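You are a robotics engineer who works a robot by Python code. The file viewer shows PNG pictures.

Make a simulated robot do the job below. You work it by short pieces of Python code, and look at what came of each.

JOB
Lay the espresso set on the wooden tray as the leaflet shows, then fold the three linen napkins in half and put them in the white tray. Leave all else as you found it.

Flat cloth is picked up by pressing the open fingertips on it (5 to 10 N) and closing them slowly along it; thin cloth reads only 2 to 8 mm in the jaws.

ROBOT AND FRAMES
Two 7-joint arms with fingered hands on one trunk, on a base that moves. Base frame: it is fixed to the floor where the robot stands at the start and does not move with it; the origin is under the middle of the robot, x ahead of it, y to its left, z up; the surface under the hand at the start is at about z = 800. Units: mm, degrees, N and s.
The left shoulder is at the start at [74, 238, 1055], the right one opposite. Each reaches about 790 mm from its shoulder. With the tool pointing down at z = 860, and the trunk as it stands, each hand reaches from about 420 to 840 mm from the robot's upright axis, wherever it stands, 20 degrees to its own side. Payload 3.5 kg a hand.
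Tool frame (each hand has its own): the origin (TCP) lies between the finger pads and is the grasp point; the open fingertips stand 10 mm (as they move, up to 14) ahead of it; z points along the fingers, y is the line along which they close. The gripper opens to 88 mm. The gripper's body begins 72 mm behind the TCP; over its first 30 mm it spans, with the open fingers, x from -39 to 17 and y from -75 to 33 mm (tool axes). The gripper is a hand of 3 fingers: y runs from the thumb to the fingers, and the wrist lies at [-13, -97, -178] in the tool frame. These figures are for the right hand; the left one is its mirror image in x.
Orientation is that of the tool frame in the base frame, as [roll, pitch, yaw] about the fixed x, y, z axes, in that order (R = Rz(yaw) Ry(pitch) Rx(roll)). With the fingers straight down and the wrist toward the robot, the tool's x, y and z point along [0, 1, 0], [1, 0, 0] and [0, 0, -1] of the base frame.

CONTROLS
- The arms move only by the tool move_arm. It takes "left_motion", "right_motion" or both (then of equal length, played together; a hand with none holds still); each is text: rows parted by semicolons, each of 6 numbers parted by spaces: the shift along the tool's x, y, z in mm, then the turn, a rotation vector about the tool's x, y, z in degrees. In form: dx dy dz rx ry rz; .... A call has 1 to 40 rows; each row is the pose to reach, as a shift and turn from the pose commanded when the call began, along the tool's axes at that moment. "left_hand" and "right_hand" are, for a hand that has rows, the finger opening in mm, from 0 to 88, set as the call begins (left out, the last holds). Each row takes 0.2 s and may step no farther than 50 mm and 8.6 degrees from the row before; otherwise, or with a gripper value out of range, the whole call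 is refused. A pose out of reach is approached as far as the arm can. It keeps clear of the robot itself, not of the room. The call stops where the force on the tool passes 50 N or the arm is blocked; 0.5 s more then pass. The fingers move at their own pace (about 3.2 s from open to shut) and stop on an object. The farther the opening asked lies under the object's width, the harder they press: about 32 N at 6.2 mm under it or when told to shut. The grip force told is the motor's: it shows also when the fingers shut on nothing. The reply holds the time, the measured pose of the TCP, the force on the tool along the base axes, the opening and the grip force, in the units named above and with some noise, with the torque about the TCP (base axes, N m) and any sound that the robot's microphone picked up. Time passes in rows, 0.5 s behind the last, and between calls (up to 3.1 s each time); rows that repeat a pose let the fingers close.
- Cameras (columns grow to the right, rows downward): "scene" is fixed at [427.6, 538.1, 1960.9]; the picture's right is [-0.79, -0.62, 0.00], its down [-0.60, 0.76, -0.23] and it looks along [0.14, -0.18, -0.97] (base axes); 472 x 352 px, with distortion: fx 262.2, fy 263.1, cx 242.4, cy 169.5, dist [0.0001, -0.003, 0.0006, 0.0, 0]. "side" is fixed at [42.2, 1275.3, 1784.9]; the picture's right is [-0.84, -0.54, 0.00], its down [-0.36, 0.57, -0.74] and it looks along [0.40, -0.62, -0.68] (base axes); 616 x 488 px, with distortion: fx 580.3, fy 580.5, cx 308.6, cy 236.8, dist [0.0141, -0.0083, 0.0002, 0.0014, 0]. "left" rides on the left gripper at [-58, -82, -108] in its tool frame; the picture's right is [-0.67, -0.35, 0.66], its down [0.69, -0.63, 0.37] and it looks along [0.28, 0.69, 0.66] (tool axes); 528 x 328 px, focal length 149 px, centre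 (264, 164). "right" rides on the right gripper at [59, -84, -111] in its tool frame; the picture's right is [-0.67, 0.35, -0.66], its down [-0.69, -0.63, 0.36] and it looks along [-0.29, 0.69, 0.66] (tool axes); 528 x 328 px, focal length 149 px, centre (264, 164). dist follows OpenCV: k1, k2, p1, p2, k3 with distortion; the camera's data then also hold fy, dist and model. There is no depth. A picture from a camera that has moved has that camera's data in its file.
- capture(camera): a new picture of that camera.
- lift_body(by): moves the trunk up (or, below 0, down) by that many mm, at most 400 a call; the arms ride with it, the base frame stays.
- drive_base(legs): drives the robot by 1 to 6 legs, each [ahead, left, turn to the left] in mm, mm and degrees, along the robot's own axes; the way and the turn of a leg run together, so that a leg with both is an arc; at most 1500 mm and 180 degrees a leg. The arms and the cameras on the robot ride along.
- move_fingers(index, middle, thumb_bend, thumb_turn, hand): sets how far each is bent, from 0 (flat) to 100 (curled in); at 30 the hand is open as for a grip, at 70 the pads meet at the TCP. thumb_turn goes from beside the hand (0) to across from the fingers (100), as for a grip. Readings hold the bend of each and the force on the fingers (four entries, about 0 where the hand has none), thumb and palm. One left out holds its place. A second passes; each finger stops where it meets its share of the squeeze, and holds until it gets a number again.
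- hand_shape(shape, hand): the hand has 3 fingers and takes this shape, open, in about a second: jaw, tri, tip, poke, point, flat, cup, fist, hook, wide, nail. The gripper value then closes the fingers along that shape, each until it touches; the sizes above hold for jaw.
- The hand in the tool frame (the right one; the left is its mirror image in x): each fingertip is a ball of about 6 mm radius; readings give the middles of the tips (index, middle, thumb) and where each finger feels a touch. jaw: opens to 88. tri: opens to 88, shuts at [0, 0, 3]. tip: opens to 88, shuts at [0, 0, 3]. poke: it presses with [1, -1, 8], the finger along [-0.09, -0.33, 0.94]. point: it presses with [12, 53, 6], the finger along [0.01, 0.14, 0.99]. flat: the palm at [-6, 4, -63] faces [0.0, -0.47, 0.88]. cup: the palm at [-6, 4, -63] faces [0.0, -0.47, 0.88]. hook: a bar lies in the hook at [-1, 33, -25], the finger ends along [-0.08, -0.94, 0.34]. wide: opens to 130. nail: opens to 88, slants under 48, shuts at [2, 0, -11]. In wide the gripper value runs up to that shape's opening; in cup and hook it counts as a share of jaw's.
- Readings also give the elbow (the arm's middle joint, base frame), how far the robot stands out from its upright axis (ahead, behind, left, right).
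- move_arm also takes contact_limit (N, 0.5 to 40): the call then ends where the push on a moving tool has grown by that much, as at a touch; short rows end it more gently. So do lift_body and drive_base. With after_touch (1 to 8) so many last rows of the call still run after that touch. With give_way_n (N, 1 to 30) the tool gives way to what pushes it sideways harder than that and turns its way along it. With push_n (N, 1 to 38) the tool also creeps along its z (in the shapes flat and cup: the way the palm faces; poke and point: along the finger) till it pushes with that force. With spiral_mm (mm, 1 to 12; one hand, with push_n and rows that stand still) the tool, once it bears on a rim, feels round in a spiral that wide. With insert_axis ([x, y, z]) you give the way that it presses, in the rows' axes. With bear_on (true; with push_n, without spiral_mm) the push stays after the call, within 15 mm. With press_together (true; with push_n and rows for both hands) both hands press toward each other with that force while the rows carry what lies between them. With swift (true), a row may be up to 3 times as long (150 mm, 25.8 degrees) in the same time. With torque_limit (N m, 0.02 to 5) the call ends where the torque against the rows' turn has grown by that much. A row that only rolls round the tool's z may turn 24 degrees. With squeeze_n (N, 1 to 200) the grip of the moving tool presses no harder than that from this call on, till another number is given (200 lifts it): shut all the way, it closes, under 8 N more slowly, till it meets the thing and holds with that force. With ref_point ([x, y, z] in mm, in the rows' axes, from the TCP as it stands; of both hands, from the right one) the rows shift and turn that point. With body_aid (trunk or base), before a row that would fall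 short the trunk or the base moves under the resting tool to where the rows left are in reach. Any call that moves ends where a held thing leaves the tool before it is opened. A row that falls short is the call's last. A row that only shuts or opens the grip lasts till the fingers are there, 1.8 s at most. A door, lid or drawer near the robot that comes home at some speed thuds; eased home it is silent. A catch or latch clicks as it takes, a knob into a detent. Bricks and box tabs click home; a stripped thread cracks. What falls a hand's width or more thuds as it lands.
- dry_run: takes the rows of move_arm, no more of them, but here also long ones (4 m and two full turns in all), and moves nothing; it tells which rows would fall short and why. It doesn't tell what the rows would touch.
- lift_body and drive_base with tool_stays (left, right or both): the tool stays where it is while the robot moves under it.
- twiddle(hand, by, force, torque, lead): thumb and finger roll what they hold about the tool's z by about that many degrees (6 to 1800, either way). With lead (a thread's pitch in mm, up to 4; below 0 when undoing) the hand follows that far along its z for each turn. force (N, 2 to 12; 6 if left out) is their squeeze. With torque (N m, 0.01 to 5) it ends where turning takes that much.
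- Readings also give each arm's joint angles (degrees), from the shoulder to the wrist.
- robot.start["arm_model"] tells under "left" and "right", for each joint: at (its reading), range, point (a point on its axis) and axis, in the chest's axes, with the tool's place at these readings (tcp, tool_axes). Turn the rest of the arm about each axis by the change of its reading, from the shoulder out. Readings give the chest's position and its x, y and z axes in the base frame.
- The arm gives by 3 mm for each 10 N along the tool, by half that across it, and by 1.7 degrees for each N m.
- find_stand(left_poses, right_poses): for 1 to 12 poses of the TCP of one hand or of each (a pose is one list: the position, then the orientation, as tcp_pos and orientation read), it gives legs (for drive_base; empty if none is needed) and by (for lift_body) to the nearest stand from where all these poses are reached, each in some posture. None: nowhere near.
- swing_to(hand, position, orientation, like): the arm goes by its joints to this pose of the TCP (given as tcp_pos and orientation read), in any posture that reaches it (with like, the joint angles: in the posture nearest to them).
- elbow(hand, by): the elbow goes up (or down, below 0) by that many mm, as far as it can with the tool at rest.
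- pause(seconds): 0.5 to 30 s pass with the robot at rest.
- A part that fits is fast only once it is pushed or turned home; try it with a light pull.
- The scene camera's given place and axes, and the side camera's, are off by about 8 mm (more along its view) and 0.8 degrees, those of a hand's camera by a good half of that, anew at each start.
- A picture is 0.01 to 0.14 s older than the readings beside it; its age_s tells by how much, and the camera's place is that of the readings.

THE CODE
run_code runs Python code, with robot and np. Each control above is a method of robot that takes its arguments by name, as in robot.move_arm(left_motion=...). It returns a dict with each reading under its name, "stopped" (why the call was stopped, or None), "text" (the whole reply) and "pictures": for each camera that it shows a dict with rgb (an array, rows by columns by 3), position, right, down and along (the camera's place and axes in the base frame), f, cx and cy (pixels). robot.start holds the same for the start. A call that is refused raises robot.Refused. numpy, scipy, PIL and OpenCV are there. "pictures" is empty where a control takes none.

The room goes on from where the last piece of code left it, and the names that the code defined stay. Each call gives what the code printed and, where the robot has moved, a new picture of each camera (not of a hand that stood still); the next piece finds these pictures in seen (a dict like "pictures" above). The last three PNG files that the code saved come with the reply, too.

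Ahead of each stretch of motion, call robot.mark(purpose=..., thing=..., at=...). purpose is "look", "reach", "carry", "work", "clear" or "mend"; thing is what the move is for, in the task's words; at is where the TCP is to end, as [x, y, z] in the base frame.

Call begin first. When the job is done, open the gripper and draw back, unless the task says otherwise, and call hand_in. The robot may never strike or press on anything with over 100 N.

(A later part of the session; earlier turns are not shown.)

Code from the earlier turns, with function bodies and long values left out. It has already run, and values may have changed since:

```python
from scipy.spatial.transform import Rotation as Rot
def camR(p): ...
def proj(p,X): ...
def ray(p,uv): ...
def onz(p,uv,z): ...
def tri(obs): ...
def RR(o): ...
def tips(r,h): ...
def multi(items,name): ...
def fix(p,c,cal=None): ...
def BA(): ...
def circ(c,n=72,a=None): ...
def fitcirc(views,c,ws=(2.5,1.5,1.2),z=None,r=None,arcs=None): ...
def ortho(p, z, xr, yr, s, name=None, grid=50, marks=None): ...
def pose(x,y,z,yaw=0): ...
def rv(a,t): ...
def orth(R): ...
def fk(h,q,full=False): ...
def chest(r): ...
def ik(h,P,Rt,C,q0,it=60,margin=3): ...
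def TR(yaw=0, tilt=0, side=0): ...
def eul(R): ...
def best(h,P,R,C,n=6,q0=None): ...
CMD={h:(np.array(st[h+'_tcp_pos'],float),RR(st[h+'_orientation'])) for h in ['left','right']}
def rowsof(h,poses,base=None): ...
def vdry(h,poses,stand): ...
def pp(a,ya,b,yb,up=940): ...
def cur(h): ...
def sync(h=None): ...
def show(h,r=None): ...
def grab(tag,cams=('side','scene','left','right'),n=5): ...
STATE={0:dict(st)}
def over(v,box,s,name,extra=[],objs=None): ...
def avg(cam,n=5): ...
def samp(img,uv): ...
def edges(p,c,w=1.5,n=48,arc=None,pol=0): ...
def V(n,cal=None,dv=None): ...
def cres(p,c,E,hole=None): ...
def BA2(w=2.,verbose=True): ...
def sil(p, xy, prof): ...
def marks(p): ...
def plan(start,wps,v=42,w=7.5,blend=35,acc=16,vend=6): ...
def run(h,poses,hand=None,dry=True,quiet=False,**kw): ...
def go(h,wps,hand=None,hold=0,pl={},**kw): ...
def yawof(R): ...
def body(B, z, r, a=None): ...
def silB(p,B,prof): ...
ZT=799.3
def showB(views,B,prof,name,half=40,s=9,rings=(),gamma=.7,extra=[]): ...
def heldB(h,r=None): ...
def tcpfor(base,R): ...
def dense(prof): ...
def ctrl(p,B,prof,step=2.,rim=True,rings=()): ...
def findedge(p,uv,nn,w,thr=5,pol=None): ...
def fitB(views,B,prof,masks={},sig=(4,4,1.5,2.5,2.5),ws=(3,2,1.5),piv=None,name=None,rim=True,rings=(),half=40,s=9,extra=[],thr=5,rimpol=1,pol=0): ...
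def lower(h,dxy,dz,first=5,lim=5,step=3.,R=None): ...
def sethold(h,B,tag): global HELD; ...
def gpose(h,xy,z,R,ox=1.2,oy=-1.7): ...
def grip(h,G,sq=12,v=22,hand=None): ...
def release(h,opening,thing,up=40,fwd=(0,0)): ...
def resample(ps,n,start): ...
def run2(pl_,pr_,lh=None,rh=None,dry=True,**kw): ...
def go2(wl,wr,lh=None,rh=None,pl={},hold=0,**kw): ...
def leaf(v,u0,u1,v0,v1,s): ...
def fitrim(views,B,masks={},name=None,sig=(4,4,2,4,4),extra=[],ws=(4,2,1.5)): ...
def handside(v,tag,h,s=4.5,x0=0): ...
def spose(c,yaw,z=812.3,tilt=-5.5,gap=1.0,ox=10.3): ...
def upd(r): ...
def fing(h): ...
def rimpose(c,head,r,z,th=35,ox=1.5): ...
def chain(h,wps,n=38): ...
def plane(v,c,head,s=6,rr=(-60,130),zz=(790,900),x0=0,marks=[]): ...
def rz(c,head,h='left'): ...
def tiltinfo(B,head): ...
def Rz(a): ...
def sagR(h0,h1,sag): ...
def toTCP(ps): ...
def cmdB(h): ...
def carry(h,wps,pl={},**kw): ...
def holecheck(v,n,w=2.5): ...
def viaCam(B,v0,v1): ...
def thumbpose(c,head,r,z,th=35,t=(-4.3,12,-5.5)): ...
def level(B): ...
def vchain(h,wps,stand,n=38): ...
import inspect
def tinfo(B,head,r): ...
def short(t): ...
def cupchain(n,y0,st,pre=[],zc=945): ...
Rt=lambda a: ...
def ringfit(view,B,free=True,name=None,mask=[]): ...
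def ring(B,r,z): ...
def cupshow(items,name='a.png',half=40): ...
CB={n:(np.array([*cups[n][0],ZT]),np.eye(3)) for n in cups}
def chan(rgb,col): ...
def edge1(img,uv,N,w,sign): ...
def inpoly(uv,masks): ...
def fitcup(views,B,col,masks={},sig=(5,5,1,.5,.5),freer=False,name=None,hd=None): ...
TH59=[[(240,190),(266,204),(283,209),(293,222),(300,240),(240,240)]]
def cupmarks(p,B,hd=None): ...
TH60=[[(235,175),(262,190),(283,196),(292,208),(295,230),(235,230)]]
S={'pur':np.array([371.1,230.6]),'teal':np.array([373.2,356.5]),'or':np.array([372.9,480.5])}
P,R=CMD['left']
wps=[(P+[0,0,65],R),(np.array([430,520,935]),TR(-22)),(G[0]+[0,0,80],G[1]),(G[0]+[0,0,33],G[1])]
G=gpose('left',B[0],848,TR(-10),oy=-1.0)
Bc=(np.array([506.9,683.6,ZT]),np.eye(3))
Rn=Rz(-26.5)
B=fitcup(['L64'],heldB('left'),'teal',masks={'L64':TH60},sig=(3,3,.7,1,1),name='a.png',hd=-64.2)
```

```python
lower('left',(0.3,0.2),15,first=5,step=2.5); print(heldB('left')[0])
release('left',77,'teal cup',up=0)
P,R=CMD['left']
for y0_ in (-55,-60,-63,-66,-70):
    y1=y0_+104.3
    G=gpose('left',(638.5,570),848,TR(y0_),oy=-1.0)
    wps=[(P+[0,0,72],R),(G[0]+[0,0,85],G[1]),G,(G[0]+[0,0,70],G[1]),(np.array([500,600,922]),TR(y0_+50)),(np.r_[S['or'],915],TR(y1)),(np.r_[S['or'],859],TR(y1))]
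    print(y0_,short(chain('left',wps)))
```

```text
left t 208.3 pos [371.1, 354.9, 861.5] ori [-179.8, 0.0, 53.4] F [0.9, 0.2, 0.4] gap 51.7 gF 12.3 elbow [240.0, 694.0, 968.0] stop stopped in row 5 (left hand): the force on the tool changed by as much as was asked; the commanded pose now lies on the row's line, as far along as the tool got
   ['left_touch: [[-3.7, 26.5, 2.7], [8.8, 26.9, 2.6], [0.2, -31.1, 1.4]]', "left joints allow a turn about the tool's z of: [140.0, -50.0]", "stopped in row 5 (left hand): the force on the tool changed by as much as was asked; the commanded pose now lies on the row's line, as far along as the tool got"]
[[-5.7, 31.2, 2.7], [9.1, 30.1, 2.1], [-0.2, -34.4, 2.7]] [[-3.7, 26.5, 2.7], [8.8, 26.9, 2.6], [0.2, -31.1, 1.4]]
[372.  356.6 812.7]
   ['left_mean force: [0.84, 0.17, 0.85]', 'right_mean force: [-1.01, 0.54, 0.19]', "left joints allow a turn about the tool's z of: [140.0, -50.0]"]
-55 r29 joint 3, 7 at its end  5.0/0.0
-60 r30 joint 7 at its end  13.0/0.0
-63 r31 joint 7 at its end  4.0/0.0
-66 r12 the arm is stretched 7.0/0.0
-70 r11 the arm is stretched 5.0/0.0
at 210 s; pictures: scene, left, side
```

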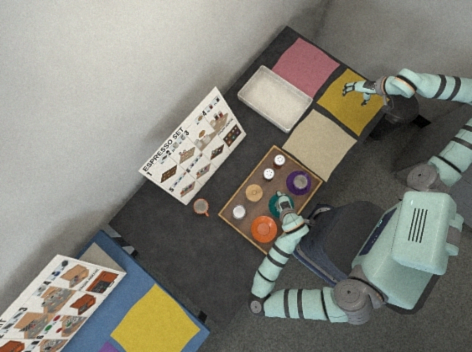

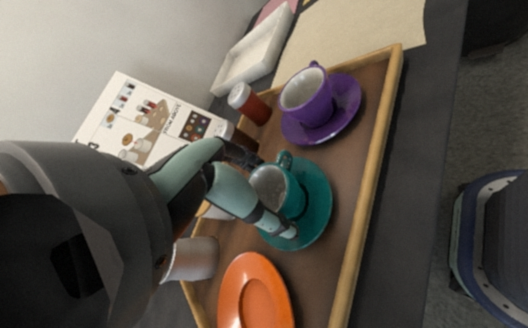

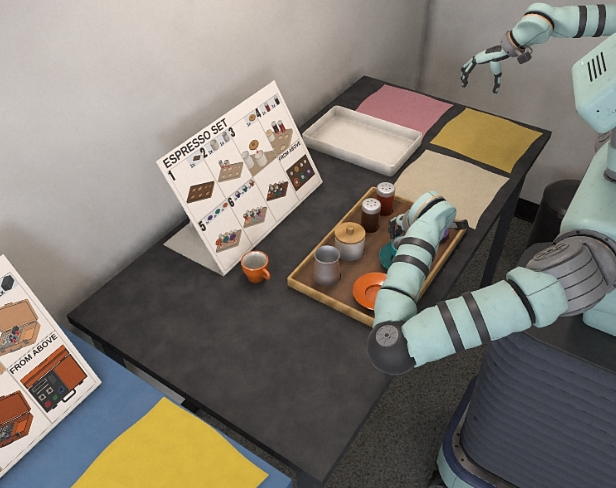

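```python
for y0_ in (-60,-68,-76):
  o=[]
  for sd in (-12,-7,7,12):
    R0=TR(y0_,0,sd); G=gpose('left',(638.5,570),848,R0,oy=-1.0); R1=Rz(104.3)@R0
    wps=[(P+[0,0,72],R),(G[0]+[0,0,85],G[1]),G,(G[0]+[0,0,70],G[1]),(np.array([500,600,922]),Rz(50)@R0),(np.r_[S['or'],915],R1),(np.r_[S['or'],856],R1)]
    o.append((sd,np.round(R0[:,2],2).tolist(),short(chain('left',wps))))
  print(y0_,o)
```

```text
-60 [(-12, [-0.18, -0.1, -0.98], 'r11 the arm is stretched 25.0/2.0'), (-7, [-0.11, -0.06, -0.99], 'r11 the arm is stretched 10.0/1.0'), (7, [0.11, 0.06, -0.99], 'ok'), (12, [0.18, 0.1, -0.98], 'ok')]
-68 [(-12, [-0.19, -0.08, -0.98], 'r10 the arm is stretched 6.0/1.0'), (-7, [-0.11, -0.05, -0.99], 'r11 the arm is stretched 25.0/2.0'), (7, [0.11, 0.05, -0.99], 'ok'), (12, [0.19, 0.08, -0.98], 'ok')]
-76 [(-12, [-0.2, -0.05, -0.98], 'r10 the arm is stretched 16.0/2.0'), (-7, [-0.12, -0.03, -0.99], 'r10 the arm is stretched 5.0/0.0'), (7, [0.12, 0.03, -0.99], 'ok'), (12, [0.2, 0.05, -0.98], 'ok')]
at 210 s; pictures: scene, side
```

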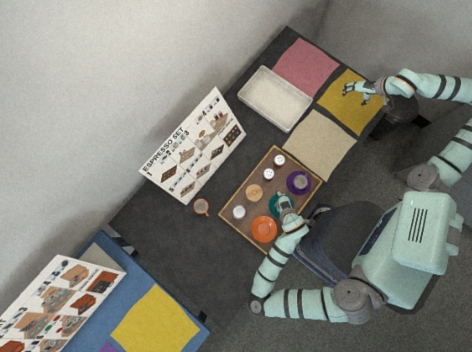

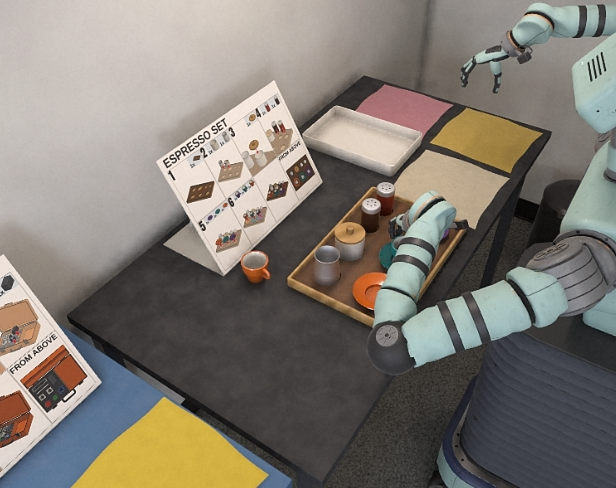

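```python
R0=TR(-72,0,9); G=gpose('left',(638.5,570),848,R0,oy=-1.0)
robot.mark(purpose='reach',thing='orange cup',at=[round(float(v)) for v in G[0]])
go('left',[(P+[0,0,76],R),(G[0]+[0,0,90],G[1]),(G[0]+[0,0,33],G[1])],pl=dict(v=42,blend=32,acc=13)); fing('left')
grab(65)
B=fitcup(['L65'],CB['or'],'or',masks={'L65':TH59},sig=(5,5,.7,.01,.01),name='a.png',hd=165)
Btc=fitcup(['side65','scene65'],(np.r_[S['teal'],813.],np.eye(3)),'teal',sig=(5,5,3,3,3),name='b.png',hd=-90.7)
```

```text
left t 213.5 pos [637.7, 568.6, 880.8] ori [179.7, -9.1, 18.1] F [2.1, 0.4, -0.2] gap 77.9 gF 0.0 elbow [305.0, 630.0, 1022.0] stop None
   ["left joints allow a turn about the tool's z of: [10.0, -180.0]"]
 tips [[-5.6, 45.0, 4.1], [8.8, 44.3, 2.4], [0.4, -45.0, 3.0]] bend [34.0, 35.0, 34.0, 98.0] f [0.1, 0.1, 0.1, 0.1, 0.0, 0.0] touch None
cup [-0.38, 1.07, -0.28, -0.0, 0.0, -0.0] base [638.1 571.1 799. ] axis [0.0, 0.0, 1.0] med 0.26 n 55
cup [-4.29, 5.58, 4.22, -3.13, 4.12, 0.0] base [364.9 359.  817.5] axis [0.072, 0.055, 0.996] med 0.19 n 107
at 214 s; pictures: scene, left, side, a.png, b.png
```

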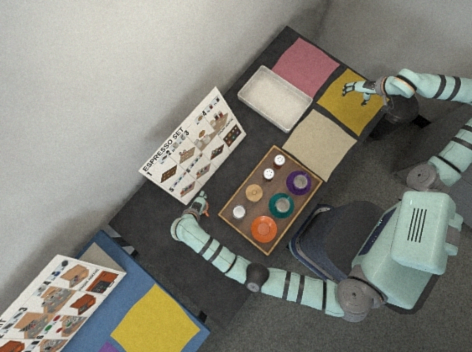

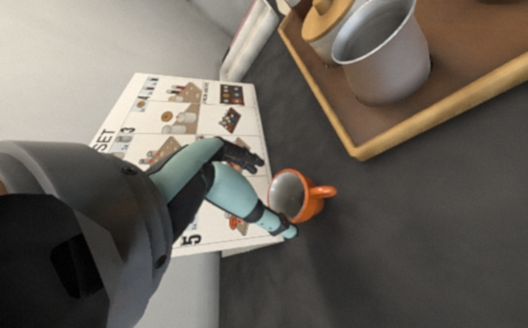

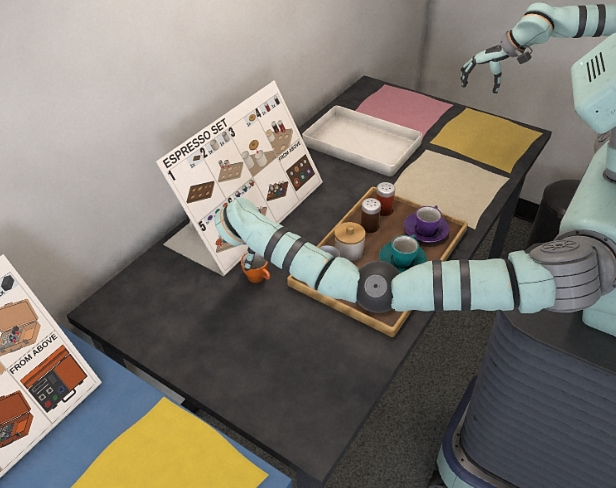

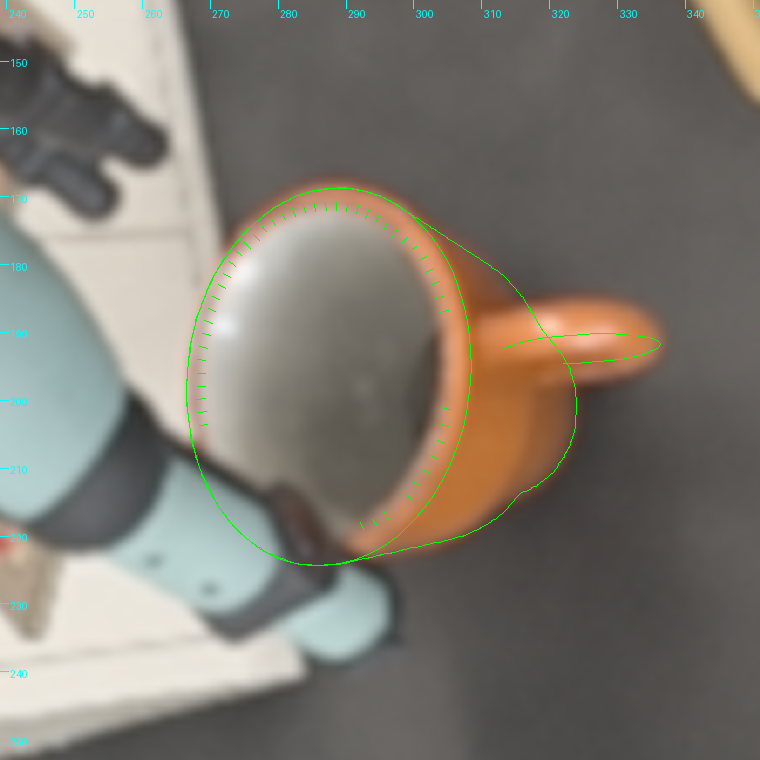

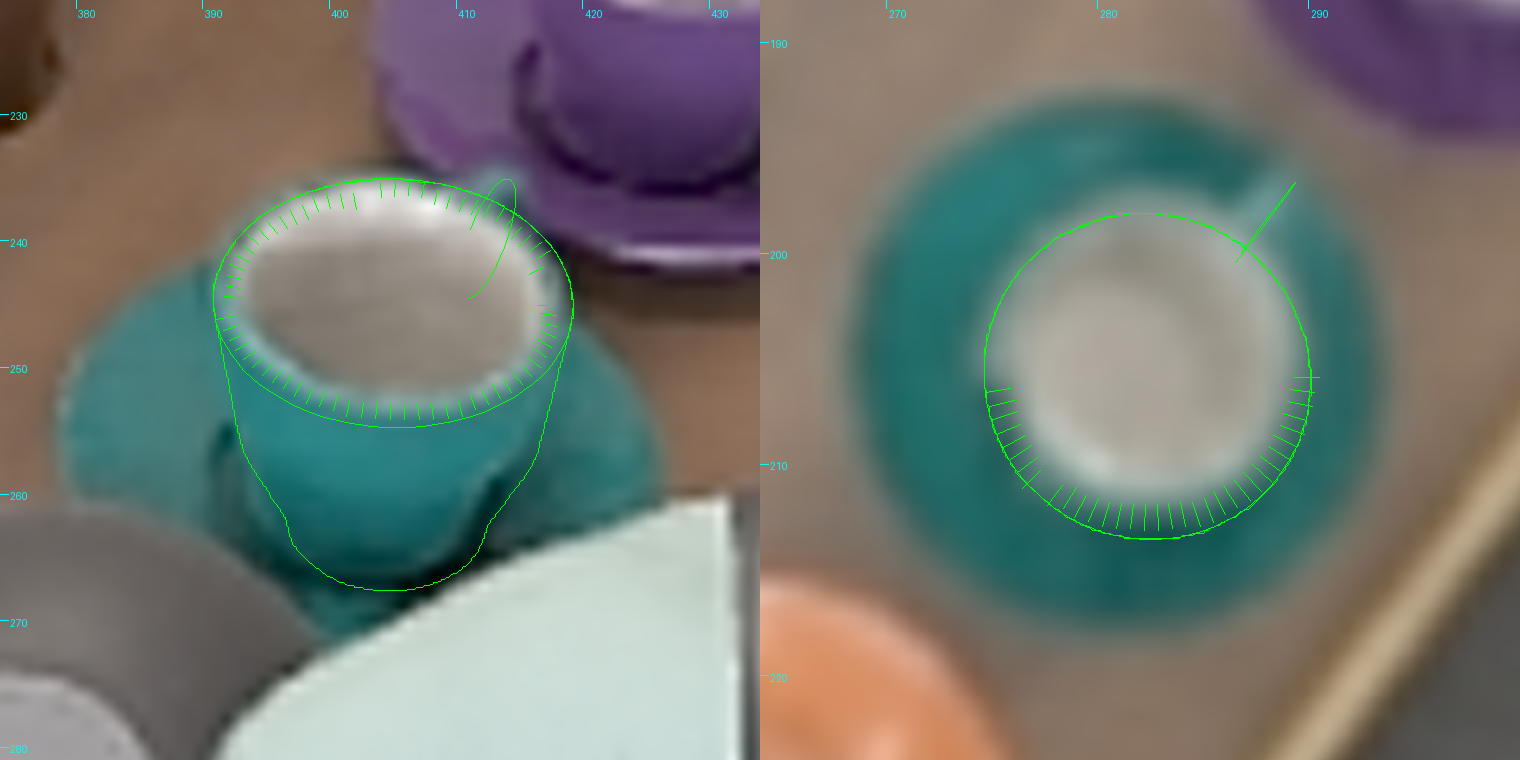

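```python
G=gpose('left',B[0],848,R0,oy=-1.0)
grip('left',G,12)
grab(66,('left',))
B=fitcup(['L66'],(np.r_[B[0][:2],ZT],np.eye(3)),'or',masks={'L66':TH60},sig=(5,5,.5,1,1),name='a.png',hd=166)
```

```text
left t 214.6 pos [637.6, 570.0, 847.5] ori [-179.8, -8.8, 17.9] F [-0.1, 0.3, -0.2] gap 77.9 gF 0.1 elbow [305.0, 624.0, 1011.0] stop None
   ["left joints allow a turn about the tool's z of: [0.0, -180.0]"]
left t 216.5 pos [637.6, 569.8, 847.4] ori [-179.8, -8.8, 17.9] F [-0.2, -0.1, -0.3] gap 51.9 gF 12.3 elbow [305.0, 625.0, 1010.0] stop None
   ['left_mean force: [-0.23, 0.03, -0.25]', 'left_touch: [[-4.3, 28.5, 2.9], [8.5, 28.0, 3.4], [-0.8, -28.9, 2.0]]', 'right_mean force: [-0.39, -0.24, -0.84]', "left joints allow a turn about the tool's z of: [0.0, -180.0]"]
[[-4.8, 32.6, 2.6], [8.7, 31.6, 2.4], [0.0, -33.0, 3.1]] [7.5, 4.0, 0.0, 0.0, 11.7, 0.0]
cup [-0.3, -0.83, -0.02, -1.04, 0.29, -0.0] base [637.5 569.2 799.3] axis [0.005, 0.018, 1.0] med 0.09 n 39
at 216 s; pictures: scene, left, side, a.png
```

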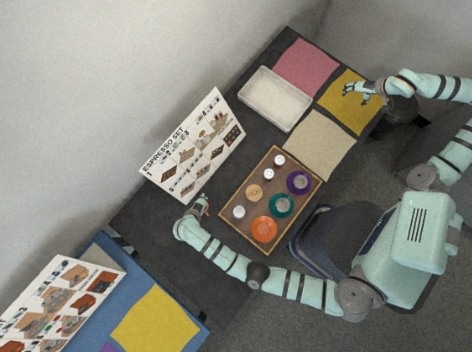

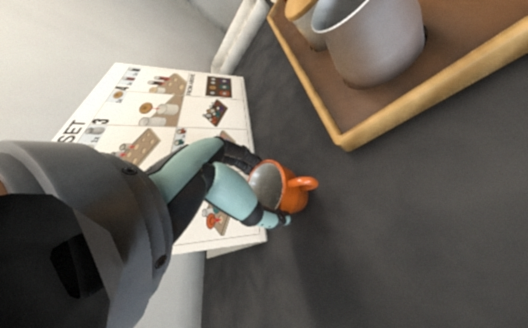

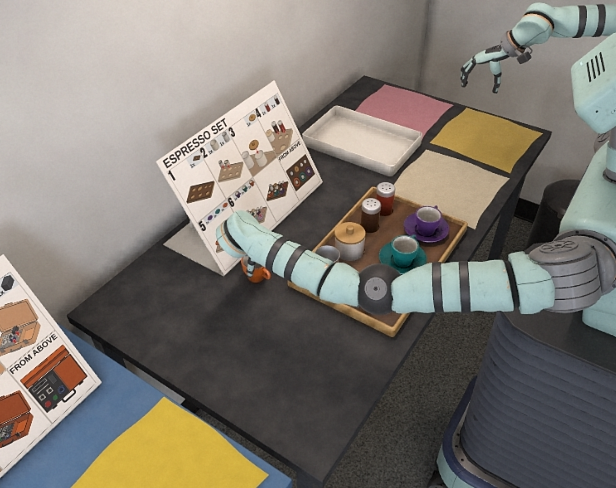

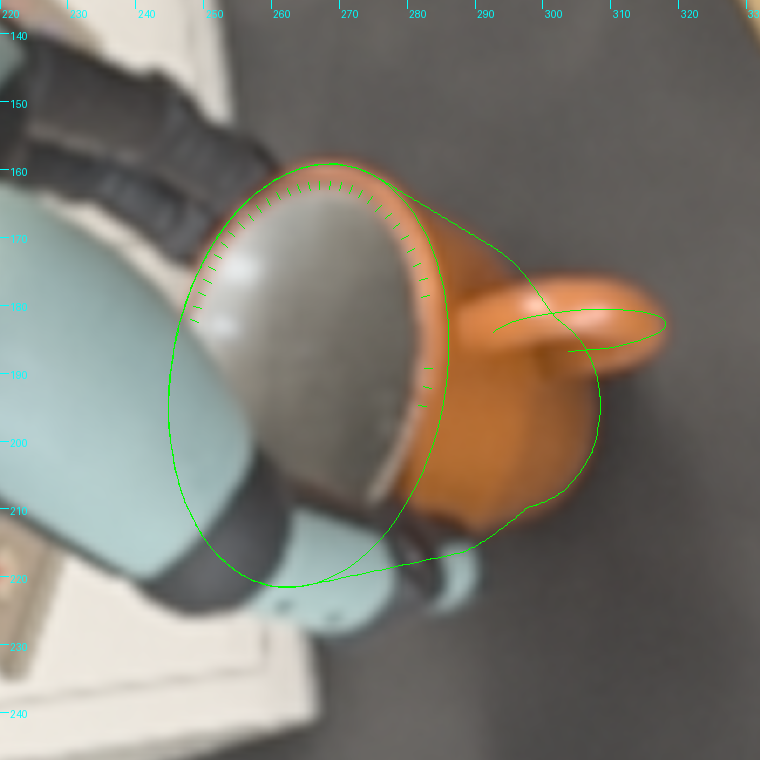

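```python
Bc=(np.array([637.8,570.2,ZT]),np.eye(3)); sethold('left',Bc,66); sync('left')
robot.mark(purpose='carry',thing='orange cup',at=[373,480,861])
Rn=Rz(103.6)
carry('left',[(Bc[0]+[-6,3,70],Rz(3)),(np.array([480,600,872]),Rz(58)),(np.r_[S['or'],866],Rn),(np.r_[S['or'],825],Rn)],pl=dict(v=36,w=7.5,acc=10,blend=40,vend=5)); fing('left')
grab(67,('left',))
B=fitcup(['L67'],heldB('left'),'or',masks={'L67':TH60},sig=(3,3,.7,1,1),name='a.png',hd=165.7)
Bt=fitrim(['L67'],(np.array([*S['or'],807.7]),np.eye(3)),{'L67':[[(200,130),(262,140),(290,160),(322,172),(322,200),(300,235),(200,260)]]},sig=(4,4,2,.3,.3),name='b.png')
```

```text
rows 21
left t 221.4 pos [372.3, 480.6, 872.3] ori [-179.9, -8.5, 121.6] F [0.5, 0.6, -0.8] gap 51.7 gF 11.7 elbow [264.0, 700.0, 1103.0] stop None
   ['left_touch: [[-4.6, 29.5, 2.6], [7.2, 28.3, 1.9], [-1.5, -28.9, 1.8]]', "left joints allow a turn about the tool's z of: [170.0, 0.0]"]
 tips [[-5.4, 31.3, 2.5], [10.4, 31.7, 3.0], [0.0, -33.0, 3.1]] bend [46.0, 46.0, 47.0, 99.0] f [7.5, 3.9, 0.0, 0.0, 11.7, 0.1] touch [[-4.6, 29.5, 2.6], [7.2, 28.3, 1.9], [-1.5, -28.9, 1.8]]
cup [2.63, -2.53, 0.15, 1.58, -2.24, 0.0] base [376.9 479.5 824.4] axis [-0.043, -0.024, 0.999] med 0.19 n 42
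fit [0.68, 1.01, -1.01, 0.44, -0.43] base [373.7 481.7 806.7] axis [-0.007, -0.008, 1.0] med 0.2 n 83
at 221 s; pictures: scene, left, side, a.png, b.png
```

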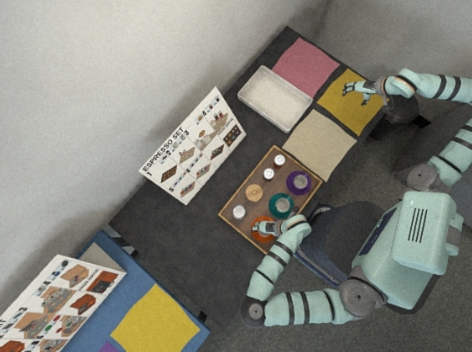

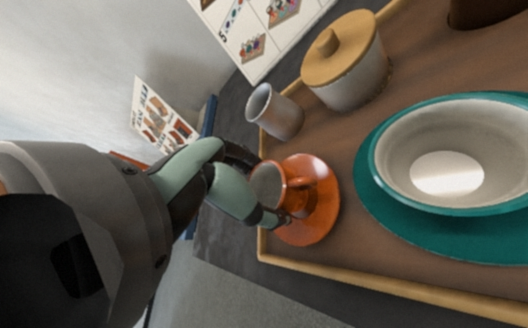

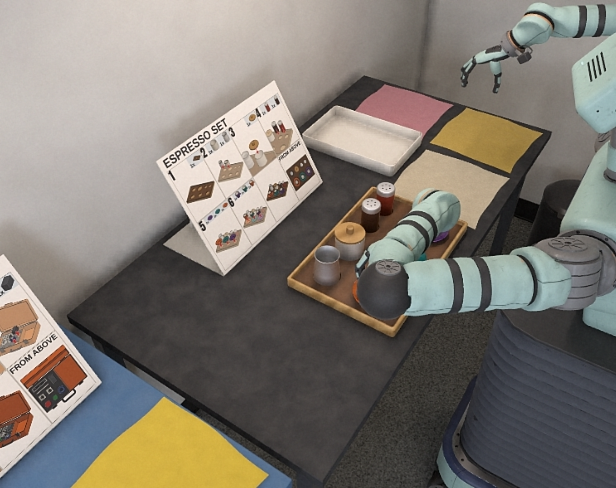

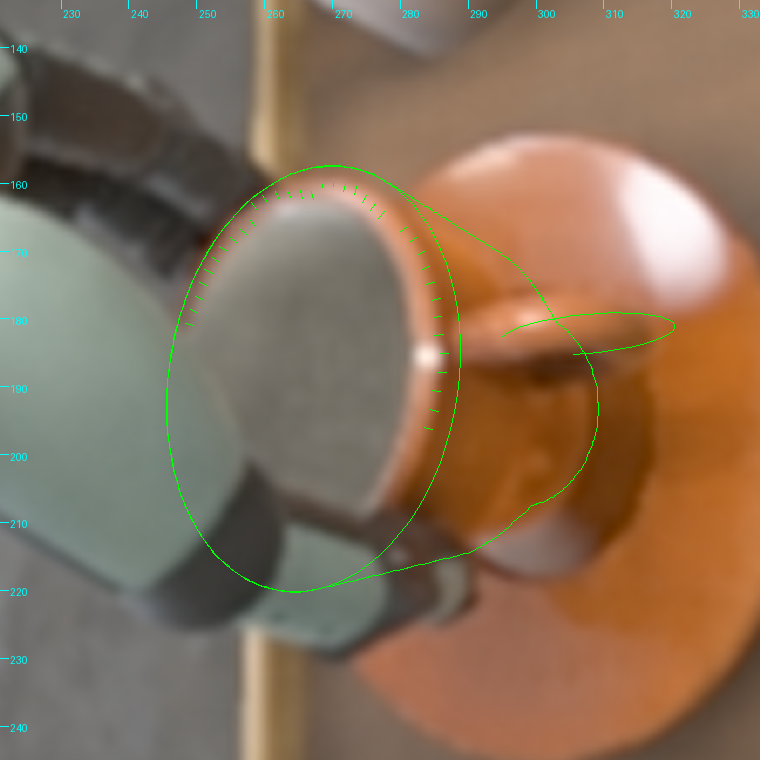

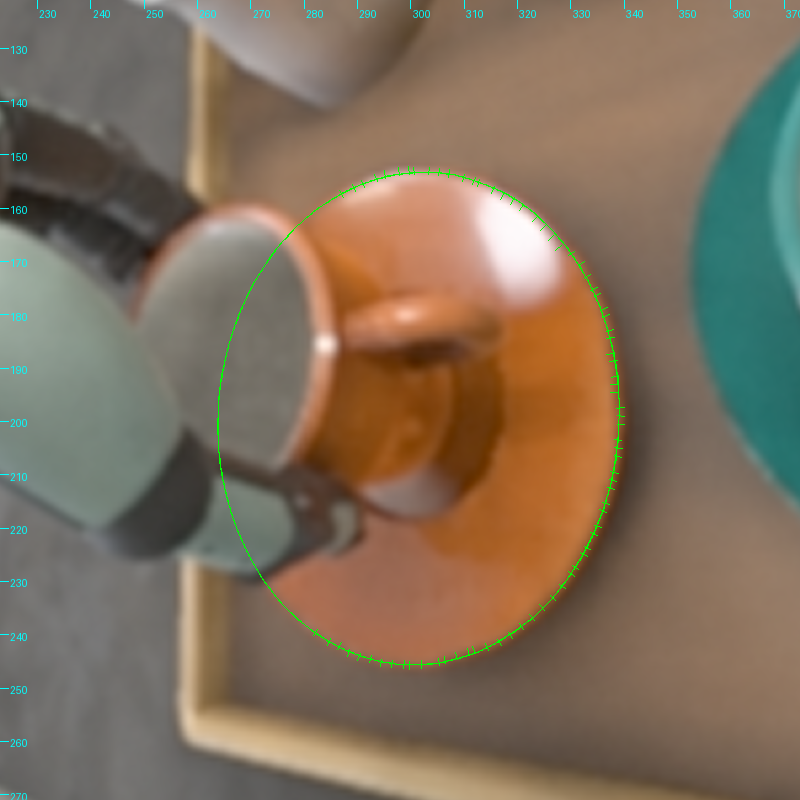

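```python
print(heldB('left')[0])
lower('left',(0.5,0.5),14.5,first=5,step=2.5); print(heldB('left')[0])
release('left',77,'orange cup',up=0)
grab(68)
```

```text
[372.1 480.5 824.2]
left t 223.2 pos [373.9, 481.0, 861.0] ori [180.0, -8.5, 121.6] F [-1.6, 0.5, 2.3] gap 52.9 gF 12.3 elbow [265.0, 700.0, 1095.0] stop stopped in row 5 (left hand): the force on the tool changed by as much as was asked; the commanded pose now lies on the row's line, as far along as the tool got
   ['left_touch: [[-3.9, 28.7, 3.0], [7.7, 28.1, 2.7], [-1.7, -28.5, 1.7]]', "left joints allow a turn about the tool's z of: [180.0, 0.0]", "stopped in row 5 (left hand): the force on the tool changed by as much as was asked; the commanded pose now lies on the row's line, as far along as the tool got"]
[[-3.9, 32.2, 2.5], [9.0, 32.2, 3.3], [-0.3, -32.8, 3.1]] [[-3.9, 28.7, 3.0], [7.7, 28.1, 2.7], [-1.7, -28.5, 1.7]]
[373.7 481.  812.9]
   ['left_mean force: [-1.84, 0.36, 2.06]', 'right_mean force: [-0.79, -0.21, -0.37]', "left joints allow a turn about the tool's z of: [180.0, 0.0]"]
at 224 s; pictures: scene, left, side
```

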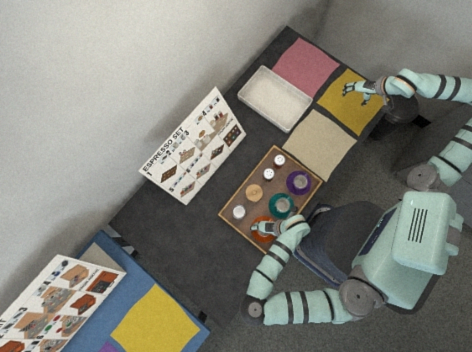

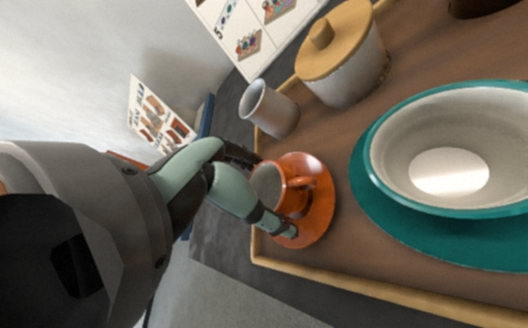

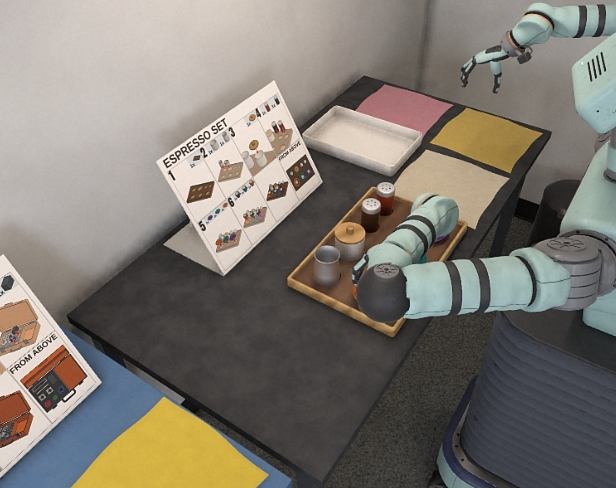

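```python
ortho(V('side65'),800.5,(200,920),(-450,200),1.4,'a.png')
ortho(V('scene65'),800.5,(200,920),(-450,200),1.4,'b.png')
ortho(V('L58'),800.5,(200,920),(-450,200),1.4,'c.png')
```

```text
at 224 s; pictures: a.png, b.png, c.png
```

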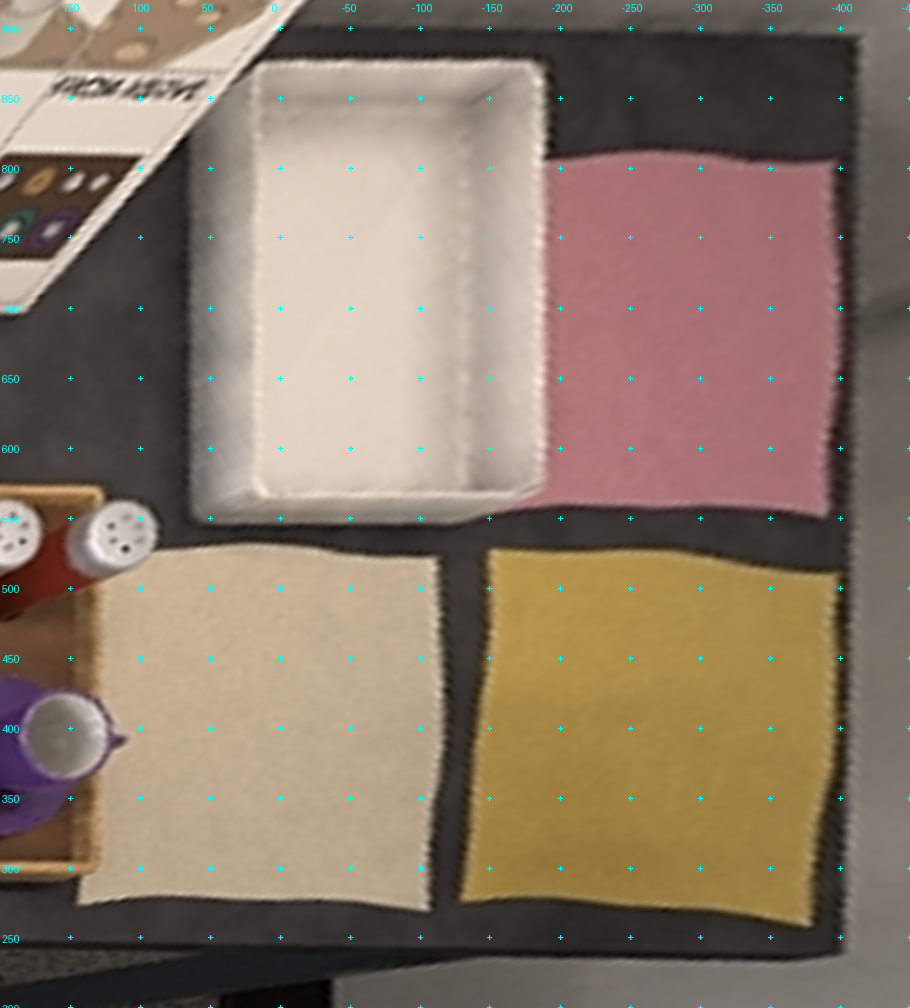

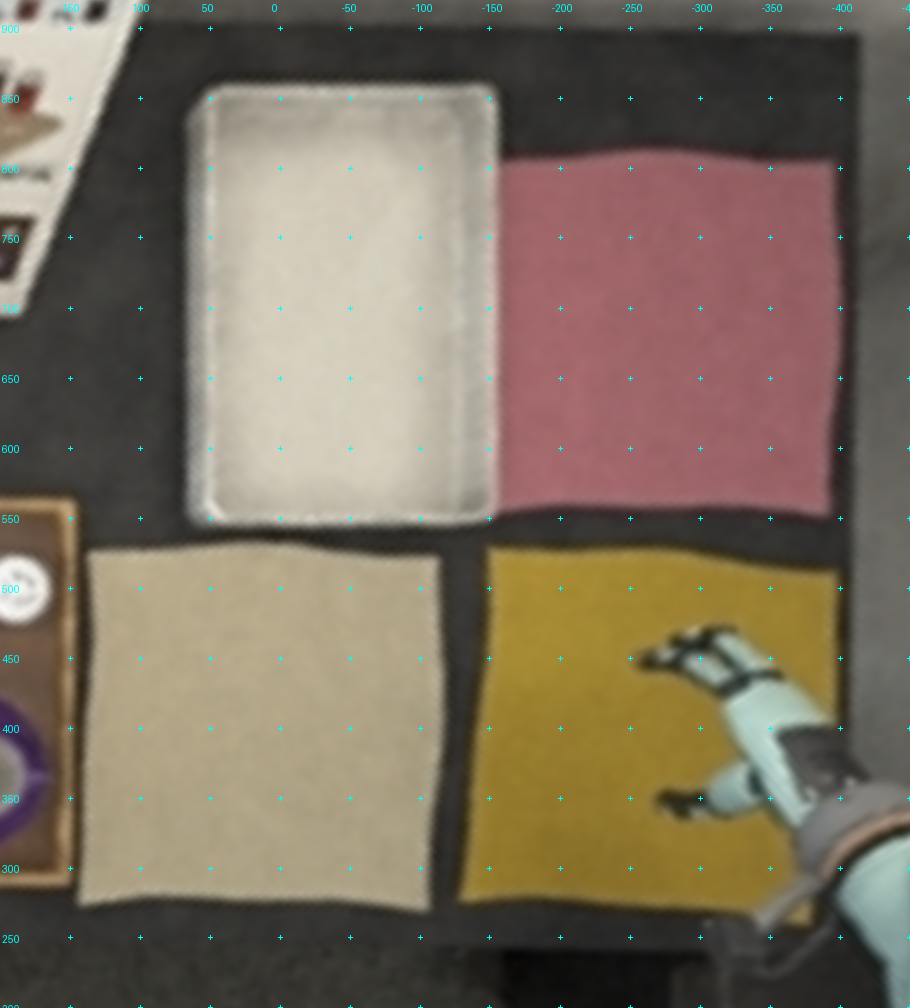

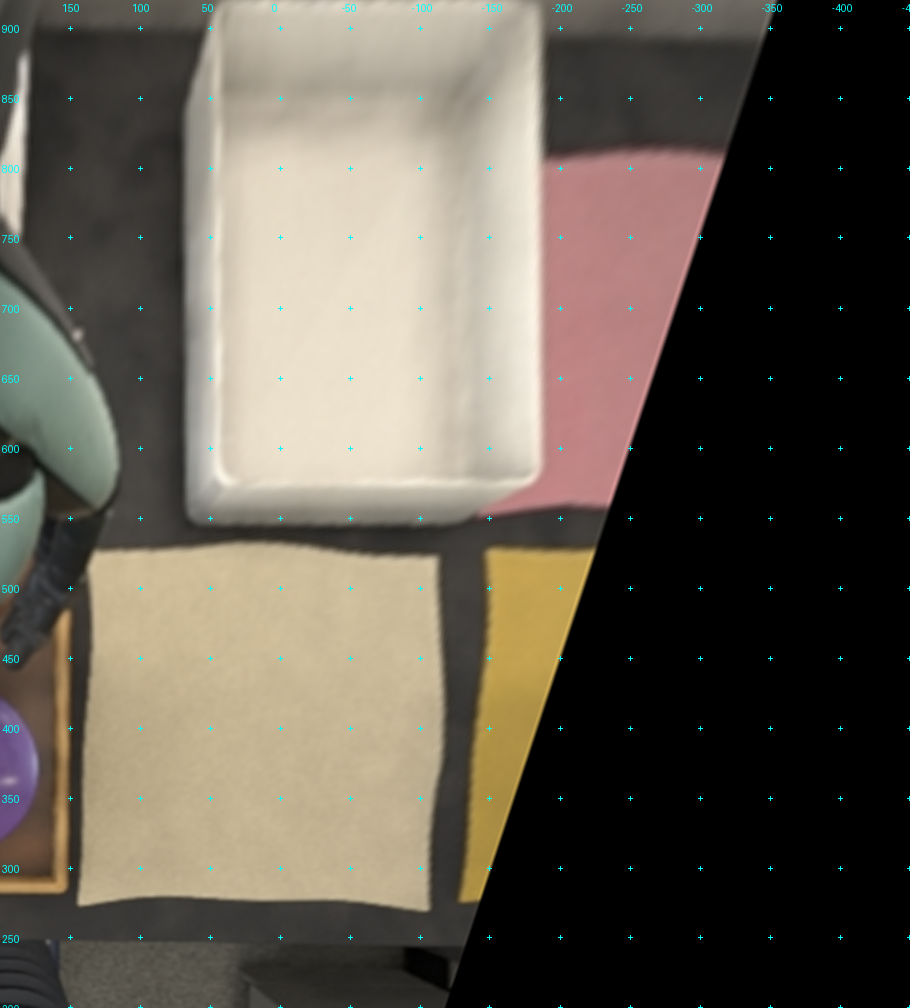

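```python
for t,r in STATE.items():
    try:
        x,y,a=r['robot x, y, heading']; ch=Rz(-a)@(np.array(r['chest position'])-[x,y,0]); ax=np.array(r['chest axes'])
        print(t,np.round(ch,1).tolist(),round(np.degrees(np.arcsin(-ax[0][2])),1),r['trunk travel left (down, up)'],r['stands out'],end=' | ')
    except Exception as e: pass
print()
print(robot.start['arm_model']['left'])
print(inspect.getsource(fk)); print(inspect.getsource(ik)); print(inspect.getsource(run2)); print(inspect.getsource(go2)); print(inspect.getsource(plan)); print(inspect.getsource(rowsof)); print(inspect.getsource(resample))
```

```text
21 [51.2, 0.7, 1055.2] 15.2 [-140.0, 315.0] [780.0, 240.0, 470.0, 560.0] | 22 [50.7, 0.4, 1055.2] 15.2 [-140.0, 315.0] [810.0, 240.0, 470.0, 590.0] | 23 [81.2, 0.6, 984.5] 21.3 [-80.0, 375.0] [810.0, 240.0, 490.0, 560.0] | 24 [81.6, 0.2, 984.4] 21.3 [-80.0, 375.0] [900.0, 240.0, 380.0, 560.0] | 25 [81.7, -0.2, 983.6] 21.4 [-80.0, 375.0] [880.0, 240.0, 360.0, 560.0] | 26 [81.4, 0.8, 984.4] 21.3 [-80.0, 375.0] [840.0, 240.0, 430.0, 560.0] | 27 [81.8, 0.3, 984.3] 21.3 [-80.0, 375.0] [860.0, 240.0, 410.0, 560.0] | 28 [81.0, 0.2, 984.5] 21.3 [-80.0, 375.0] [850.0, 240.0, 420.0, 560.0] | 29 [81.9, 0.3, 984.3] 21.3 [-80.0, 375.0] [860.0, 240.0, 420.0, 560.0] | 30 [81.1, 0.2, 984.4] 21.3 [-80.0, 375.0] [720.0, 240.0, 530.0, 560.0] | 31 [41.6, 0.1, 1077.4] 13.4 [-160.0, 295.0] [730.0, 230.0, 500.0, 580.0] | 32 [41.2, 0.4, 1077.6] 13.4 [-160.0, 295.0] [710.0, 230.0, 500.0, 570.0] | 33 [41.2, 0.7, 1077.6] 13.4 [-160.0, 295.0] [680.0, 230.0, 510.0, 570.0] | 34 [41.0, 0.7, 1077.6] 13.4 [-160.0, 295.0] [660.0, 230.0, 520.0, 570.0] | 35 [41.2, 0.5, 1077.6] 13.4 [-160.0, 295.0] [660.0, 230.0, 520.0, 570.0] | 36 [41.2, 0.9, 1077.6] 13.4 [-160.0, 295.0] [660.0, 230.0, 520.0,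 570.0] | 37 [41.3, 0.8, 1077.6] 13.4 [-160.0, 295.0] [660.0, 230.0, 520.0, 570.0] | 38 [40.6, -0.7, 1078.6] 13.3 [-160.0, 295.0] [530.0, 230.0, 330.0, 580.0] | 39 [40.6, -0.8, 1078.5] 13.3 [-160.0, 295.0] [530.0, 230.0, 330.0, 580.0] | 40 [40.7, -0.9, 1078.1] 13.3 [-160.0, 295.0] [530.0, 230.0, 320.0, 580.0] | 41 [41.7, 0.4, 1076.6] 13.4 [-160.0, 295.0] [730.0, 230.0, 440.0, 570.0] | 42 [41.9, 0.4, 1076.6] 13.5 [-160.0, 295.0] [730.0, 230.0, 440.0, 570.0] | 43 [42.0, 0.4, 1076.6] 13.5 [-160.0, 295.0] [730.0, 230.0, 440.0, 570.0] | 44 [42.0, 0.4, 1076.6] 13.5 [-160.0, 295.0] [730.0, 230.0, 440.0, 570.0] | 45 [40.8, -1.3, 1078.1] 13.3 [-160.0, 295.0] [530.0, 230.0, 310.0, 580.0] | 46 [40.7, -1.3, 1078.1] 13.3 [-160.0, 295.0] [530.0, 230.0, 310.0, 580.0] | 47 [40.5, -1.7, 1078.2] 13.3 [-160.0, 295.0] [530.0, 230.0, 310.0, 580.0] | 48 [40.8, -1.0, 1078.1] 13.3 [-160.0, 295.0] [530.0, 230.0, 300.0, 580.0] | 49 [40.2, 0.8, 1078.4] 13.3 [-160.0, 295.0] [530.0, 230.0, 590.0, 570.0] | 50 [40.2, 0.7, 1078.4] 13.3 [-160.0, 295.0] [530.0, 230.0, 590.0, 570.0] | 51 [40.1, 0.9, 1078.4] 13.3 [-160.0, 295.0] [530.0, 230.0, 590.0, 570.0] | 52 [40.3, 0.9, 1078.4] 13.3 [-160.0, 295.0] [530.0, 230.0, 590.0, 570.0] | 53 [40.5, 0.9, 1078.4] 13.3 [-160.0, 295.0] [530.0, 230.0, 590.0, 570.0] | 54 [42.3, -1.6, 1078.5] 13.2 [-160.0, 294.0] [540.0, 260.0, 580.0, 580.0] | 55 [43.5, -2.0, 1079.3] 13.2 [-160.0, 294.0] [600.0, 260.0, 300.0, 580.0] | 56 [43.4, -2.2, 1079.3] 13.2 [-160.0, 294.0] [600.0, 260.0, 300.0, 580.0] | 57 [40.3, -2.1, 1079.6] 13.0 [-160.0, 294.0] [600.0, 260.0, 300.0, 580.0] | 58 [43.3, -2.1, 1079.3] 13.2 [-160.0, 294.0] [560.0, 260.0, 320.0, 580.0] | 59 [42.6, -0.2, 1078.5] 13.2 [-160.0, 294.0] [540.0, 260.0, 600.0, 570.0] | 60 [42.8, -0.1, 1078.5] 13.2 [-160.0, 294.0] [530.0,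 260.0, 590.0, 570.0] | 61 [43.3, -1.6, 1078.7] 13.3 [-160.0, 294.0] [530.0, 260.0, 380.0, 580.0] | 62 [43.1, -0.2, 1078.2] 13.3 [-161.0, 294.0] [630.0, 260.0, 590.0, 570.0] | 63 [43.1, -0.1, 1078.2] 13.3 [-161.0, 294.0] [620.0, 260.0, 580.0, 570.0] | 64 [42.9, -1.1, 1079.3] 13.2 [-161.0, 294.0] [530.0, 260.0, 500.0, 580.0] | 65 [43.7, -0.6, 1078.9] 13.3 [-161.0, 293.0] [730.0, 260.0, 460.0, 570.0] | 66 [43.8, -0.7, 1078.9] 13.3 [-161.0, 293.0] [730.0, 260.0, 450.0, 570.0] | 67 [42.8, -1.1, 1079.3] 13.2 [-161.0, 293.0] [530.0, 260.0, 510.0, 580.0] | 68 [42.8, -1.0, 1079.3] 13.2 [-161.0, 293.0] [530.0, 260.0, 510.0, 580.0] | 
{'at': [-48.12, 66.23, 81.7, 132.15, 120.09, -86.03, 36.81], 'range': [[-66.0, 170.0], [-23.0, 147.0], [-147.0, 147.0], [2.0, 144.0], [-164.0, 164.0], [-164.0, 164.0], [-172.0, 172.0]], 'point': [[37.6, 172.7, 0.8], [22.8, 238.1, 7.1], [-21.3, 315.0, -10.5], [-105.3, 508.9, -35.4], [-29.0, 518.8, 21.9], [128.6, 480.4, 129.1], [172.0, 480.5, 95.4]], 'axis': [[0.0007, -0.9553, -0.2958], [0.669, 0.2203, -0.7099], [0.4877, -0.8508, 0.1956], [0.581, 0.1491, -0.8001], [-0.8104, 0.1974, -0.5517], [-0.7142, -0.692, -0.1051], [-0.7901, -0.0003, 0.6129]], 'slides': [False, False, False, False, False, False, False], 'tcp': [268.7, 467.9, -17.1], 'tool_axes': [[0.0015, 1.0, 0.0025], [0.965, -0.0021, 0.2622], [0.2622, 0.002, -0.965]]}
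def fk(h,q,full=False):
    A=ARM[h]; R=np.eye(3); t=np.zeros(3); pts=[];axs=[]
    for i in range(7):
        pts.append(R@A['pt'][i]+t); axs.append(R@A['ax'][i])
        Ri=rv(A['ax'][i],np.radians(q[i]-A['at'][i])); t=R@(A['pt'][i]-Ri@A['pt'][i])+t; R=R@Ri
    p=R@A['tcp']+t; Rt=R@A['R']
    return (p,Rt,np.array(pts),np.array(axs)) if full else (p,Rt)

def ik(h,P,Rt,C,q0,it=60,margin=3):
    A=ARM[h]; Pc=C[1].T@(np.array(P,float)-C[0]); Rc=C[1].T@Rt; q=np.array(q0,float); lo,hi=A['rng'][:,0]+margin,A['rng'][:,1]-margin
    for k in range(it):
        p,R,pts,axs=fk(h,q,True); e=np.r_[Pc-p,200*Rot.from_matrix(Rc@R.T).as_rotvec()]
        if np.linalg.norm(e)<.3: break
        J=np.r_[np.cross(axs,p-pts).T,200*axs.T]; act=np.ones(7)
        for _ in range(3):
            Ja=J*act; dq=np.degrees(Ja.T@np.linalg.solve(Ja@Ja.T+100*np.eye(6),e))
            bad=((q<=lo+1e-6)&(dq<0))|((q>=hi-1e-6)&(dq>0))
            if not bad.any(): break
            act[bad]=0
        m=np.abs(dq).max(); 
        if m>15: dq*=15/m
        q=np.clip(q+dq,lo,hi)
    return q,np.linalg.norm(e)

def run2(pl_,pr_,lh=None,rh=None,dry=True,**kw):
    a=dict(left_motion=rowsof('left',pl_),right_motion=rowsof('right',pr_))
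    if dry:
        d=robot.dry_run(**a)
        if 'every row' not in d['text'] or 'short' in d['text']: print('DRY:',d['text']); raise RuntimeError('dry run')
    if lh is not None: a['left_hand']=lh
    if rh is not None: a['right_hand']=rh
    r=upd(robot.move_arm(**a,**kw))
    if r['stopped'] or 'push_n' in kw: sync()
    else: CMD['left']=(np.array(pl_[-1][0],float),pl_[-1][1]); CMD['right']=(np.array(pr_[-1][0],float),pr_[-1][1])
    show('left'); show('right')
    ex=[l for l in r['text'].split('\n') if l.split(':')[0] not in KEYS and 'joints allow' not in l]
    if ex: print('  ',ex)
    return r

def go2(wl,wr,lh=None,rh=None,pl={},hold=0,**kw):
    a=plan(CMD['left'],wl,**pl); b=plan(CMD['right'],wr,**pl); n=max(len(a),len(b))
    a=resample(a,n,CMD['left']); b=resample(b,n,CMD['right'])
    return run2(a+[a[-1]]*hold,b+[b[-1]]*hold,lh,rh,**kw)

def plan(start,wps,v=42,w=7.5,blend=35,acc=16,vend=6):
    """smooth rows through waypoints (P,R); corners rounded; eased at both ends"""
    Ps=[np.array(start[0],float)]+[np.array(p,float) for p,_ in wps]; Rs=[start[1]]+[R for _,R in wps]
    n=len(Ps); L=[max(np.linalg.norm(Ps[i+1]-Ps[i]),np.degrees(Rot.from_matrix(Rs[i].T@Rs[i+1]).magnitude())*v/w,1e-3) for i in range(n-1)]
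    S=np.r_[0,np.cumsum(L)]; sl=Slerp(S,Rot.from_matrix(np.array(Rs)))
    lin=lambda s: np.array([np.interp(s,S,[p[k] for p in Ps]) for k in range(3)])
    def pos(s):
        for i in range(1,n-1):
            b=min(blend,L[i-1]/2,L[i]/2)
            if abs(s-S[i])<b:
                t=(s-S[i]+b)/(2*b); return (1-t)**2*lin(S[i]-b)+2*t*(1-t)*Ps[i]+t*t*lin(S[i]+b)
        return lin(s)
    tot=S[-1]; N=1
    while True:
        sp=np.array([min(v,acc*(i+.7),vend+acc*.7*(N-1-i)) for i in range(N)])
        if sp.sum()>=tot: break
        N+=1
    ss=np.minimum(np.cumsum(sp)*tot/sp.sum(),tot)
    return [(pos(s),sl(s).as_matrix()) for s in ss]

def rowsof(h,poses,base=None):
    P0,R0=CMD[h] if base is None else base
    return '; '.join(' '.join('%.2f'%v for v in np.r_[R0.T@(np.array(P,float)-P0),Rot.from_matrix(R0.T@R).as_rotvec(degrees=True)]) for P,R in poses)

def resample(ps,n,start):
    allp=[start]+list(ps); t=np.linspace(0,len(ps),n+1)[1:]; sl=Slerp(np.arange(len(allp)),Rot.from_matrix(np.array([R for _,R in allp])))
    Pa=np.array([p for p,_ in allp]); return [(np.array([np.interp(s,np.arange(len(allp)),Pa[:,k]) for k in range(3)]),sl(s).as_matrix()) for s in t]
at 224 s; pictures: none, as the robot has not moved
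```

```python
def chest(xb,yb,t):
    th=np.radians(15.2-0.1*t); return np.array([xb+51-0.5*t,yb,1055+1.17*t]),np.array([[np.cos(th),0,np.sin(th)],[0,1,0],[-np.sin(th),0,np.cos(th)]])
Q0={'left':[STATE[65]['left_joint angles'],STATE[62]['left_joint angles'],STATE[55]['left_joint angles']],'right':[STATE[t]['right_joint angles'] for t in (21,23,65)]}
print(Q0)
def lean(yaw,a,b=0):
    # tool down with heading yaw, then fingers leaned forward (+x) by a and to the left (+y) by b, about base axes
    return Rot.from_euler('x',b,degrees=True).as_matrix()@Rot.from_euler('y',-a,degrees=True).as_matrix()@TR(yaw)
print(lean(90,30)[:,2],lean(90,0,30)[:,2])
def reach(h,P,R,C):
    best=(None,1e9)
    for q0 in Q0[h]:
        q,e=ik(h,P,R,C,q0,it=80)
        if e<best[1]: best=(q,e)
        if e<1: break
    return best
for t in (20,-20,-60):
    C=chest(20,-100,t)
    for nm,P in (('tray',(790,-90,812)),('trayhigh',(790,20,930)),('pink',(775,-272,808))):
        o=[]
        for yaw in (90,70,50):
            a=next((a for a in range(0,65,5) if reach('right',P,lean(yaw,a),C)[1]<1),None); o.append((yaw,a))
        print(t,nm,o)
```

```text
{'left': [[76.6, 44.5, -21.9, 39.8, 112.6, -98.7, -44.7], [36.2, 78.1, -13.8, 96.2, 94.2, -73.4, 31.3], [93.8, 16.2, -64.7, 64.6, 134.1, -122.7, 68.6]], 'right': [[87.1, 86.4, -72.2, 135.9, -141.7, 72.1, -133.0], [68.8, 134.5, -36.8, 125.9, -82.2, 58.3, -171.4], [42.4, 122.9, -19.9, 119.6, -90.9, 59.6, -167.0]]}
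[ 0.5  0.  -0.9] [ 0.   0.5 -0.9]
20 tray [(90, 45), (70, 35), (50, 35)]
20 trayhigh [(90, 55), (70, 45), (50, 40)]
20 pink [(90, 30), (70, 20), (50, 15)]
-20 tray [(90, 35), (70, 20), (50, 30)]
-20 trayhigh [(90, 45), (70, 50), (50, 35)]
-20 pink [(90, 20), (70, 10), (50, 20)]
-60 tray [(90, 25), (70, 25), (50, 25)]
-60 trayhigh [(90, 40), (70, 50), (50, 35)]
-60 pink [(90, 15), (70, 5), (50, 20)]
at 224 s; pictures: none, as the robot has not moved
```

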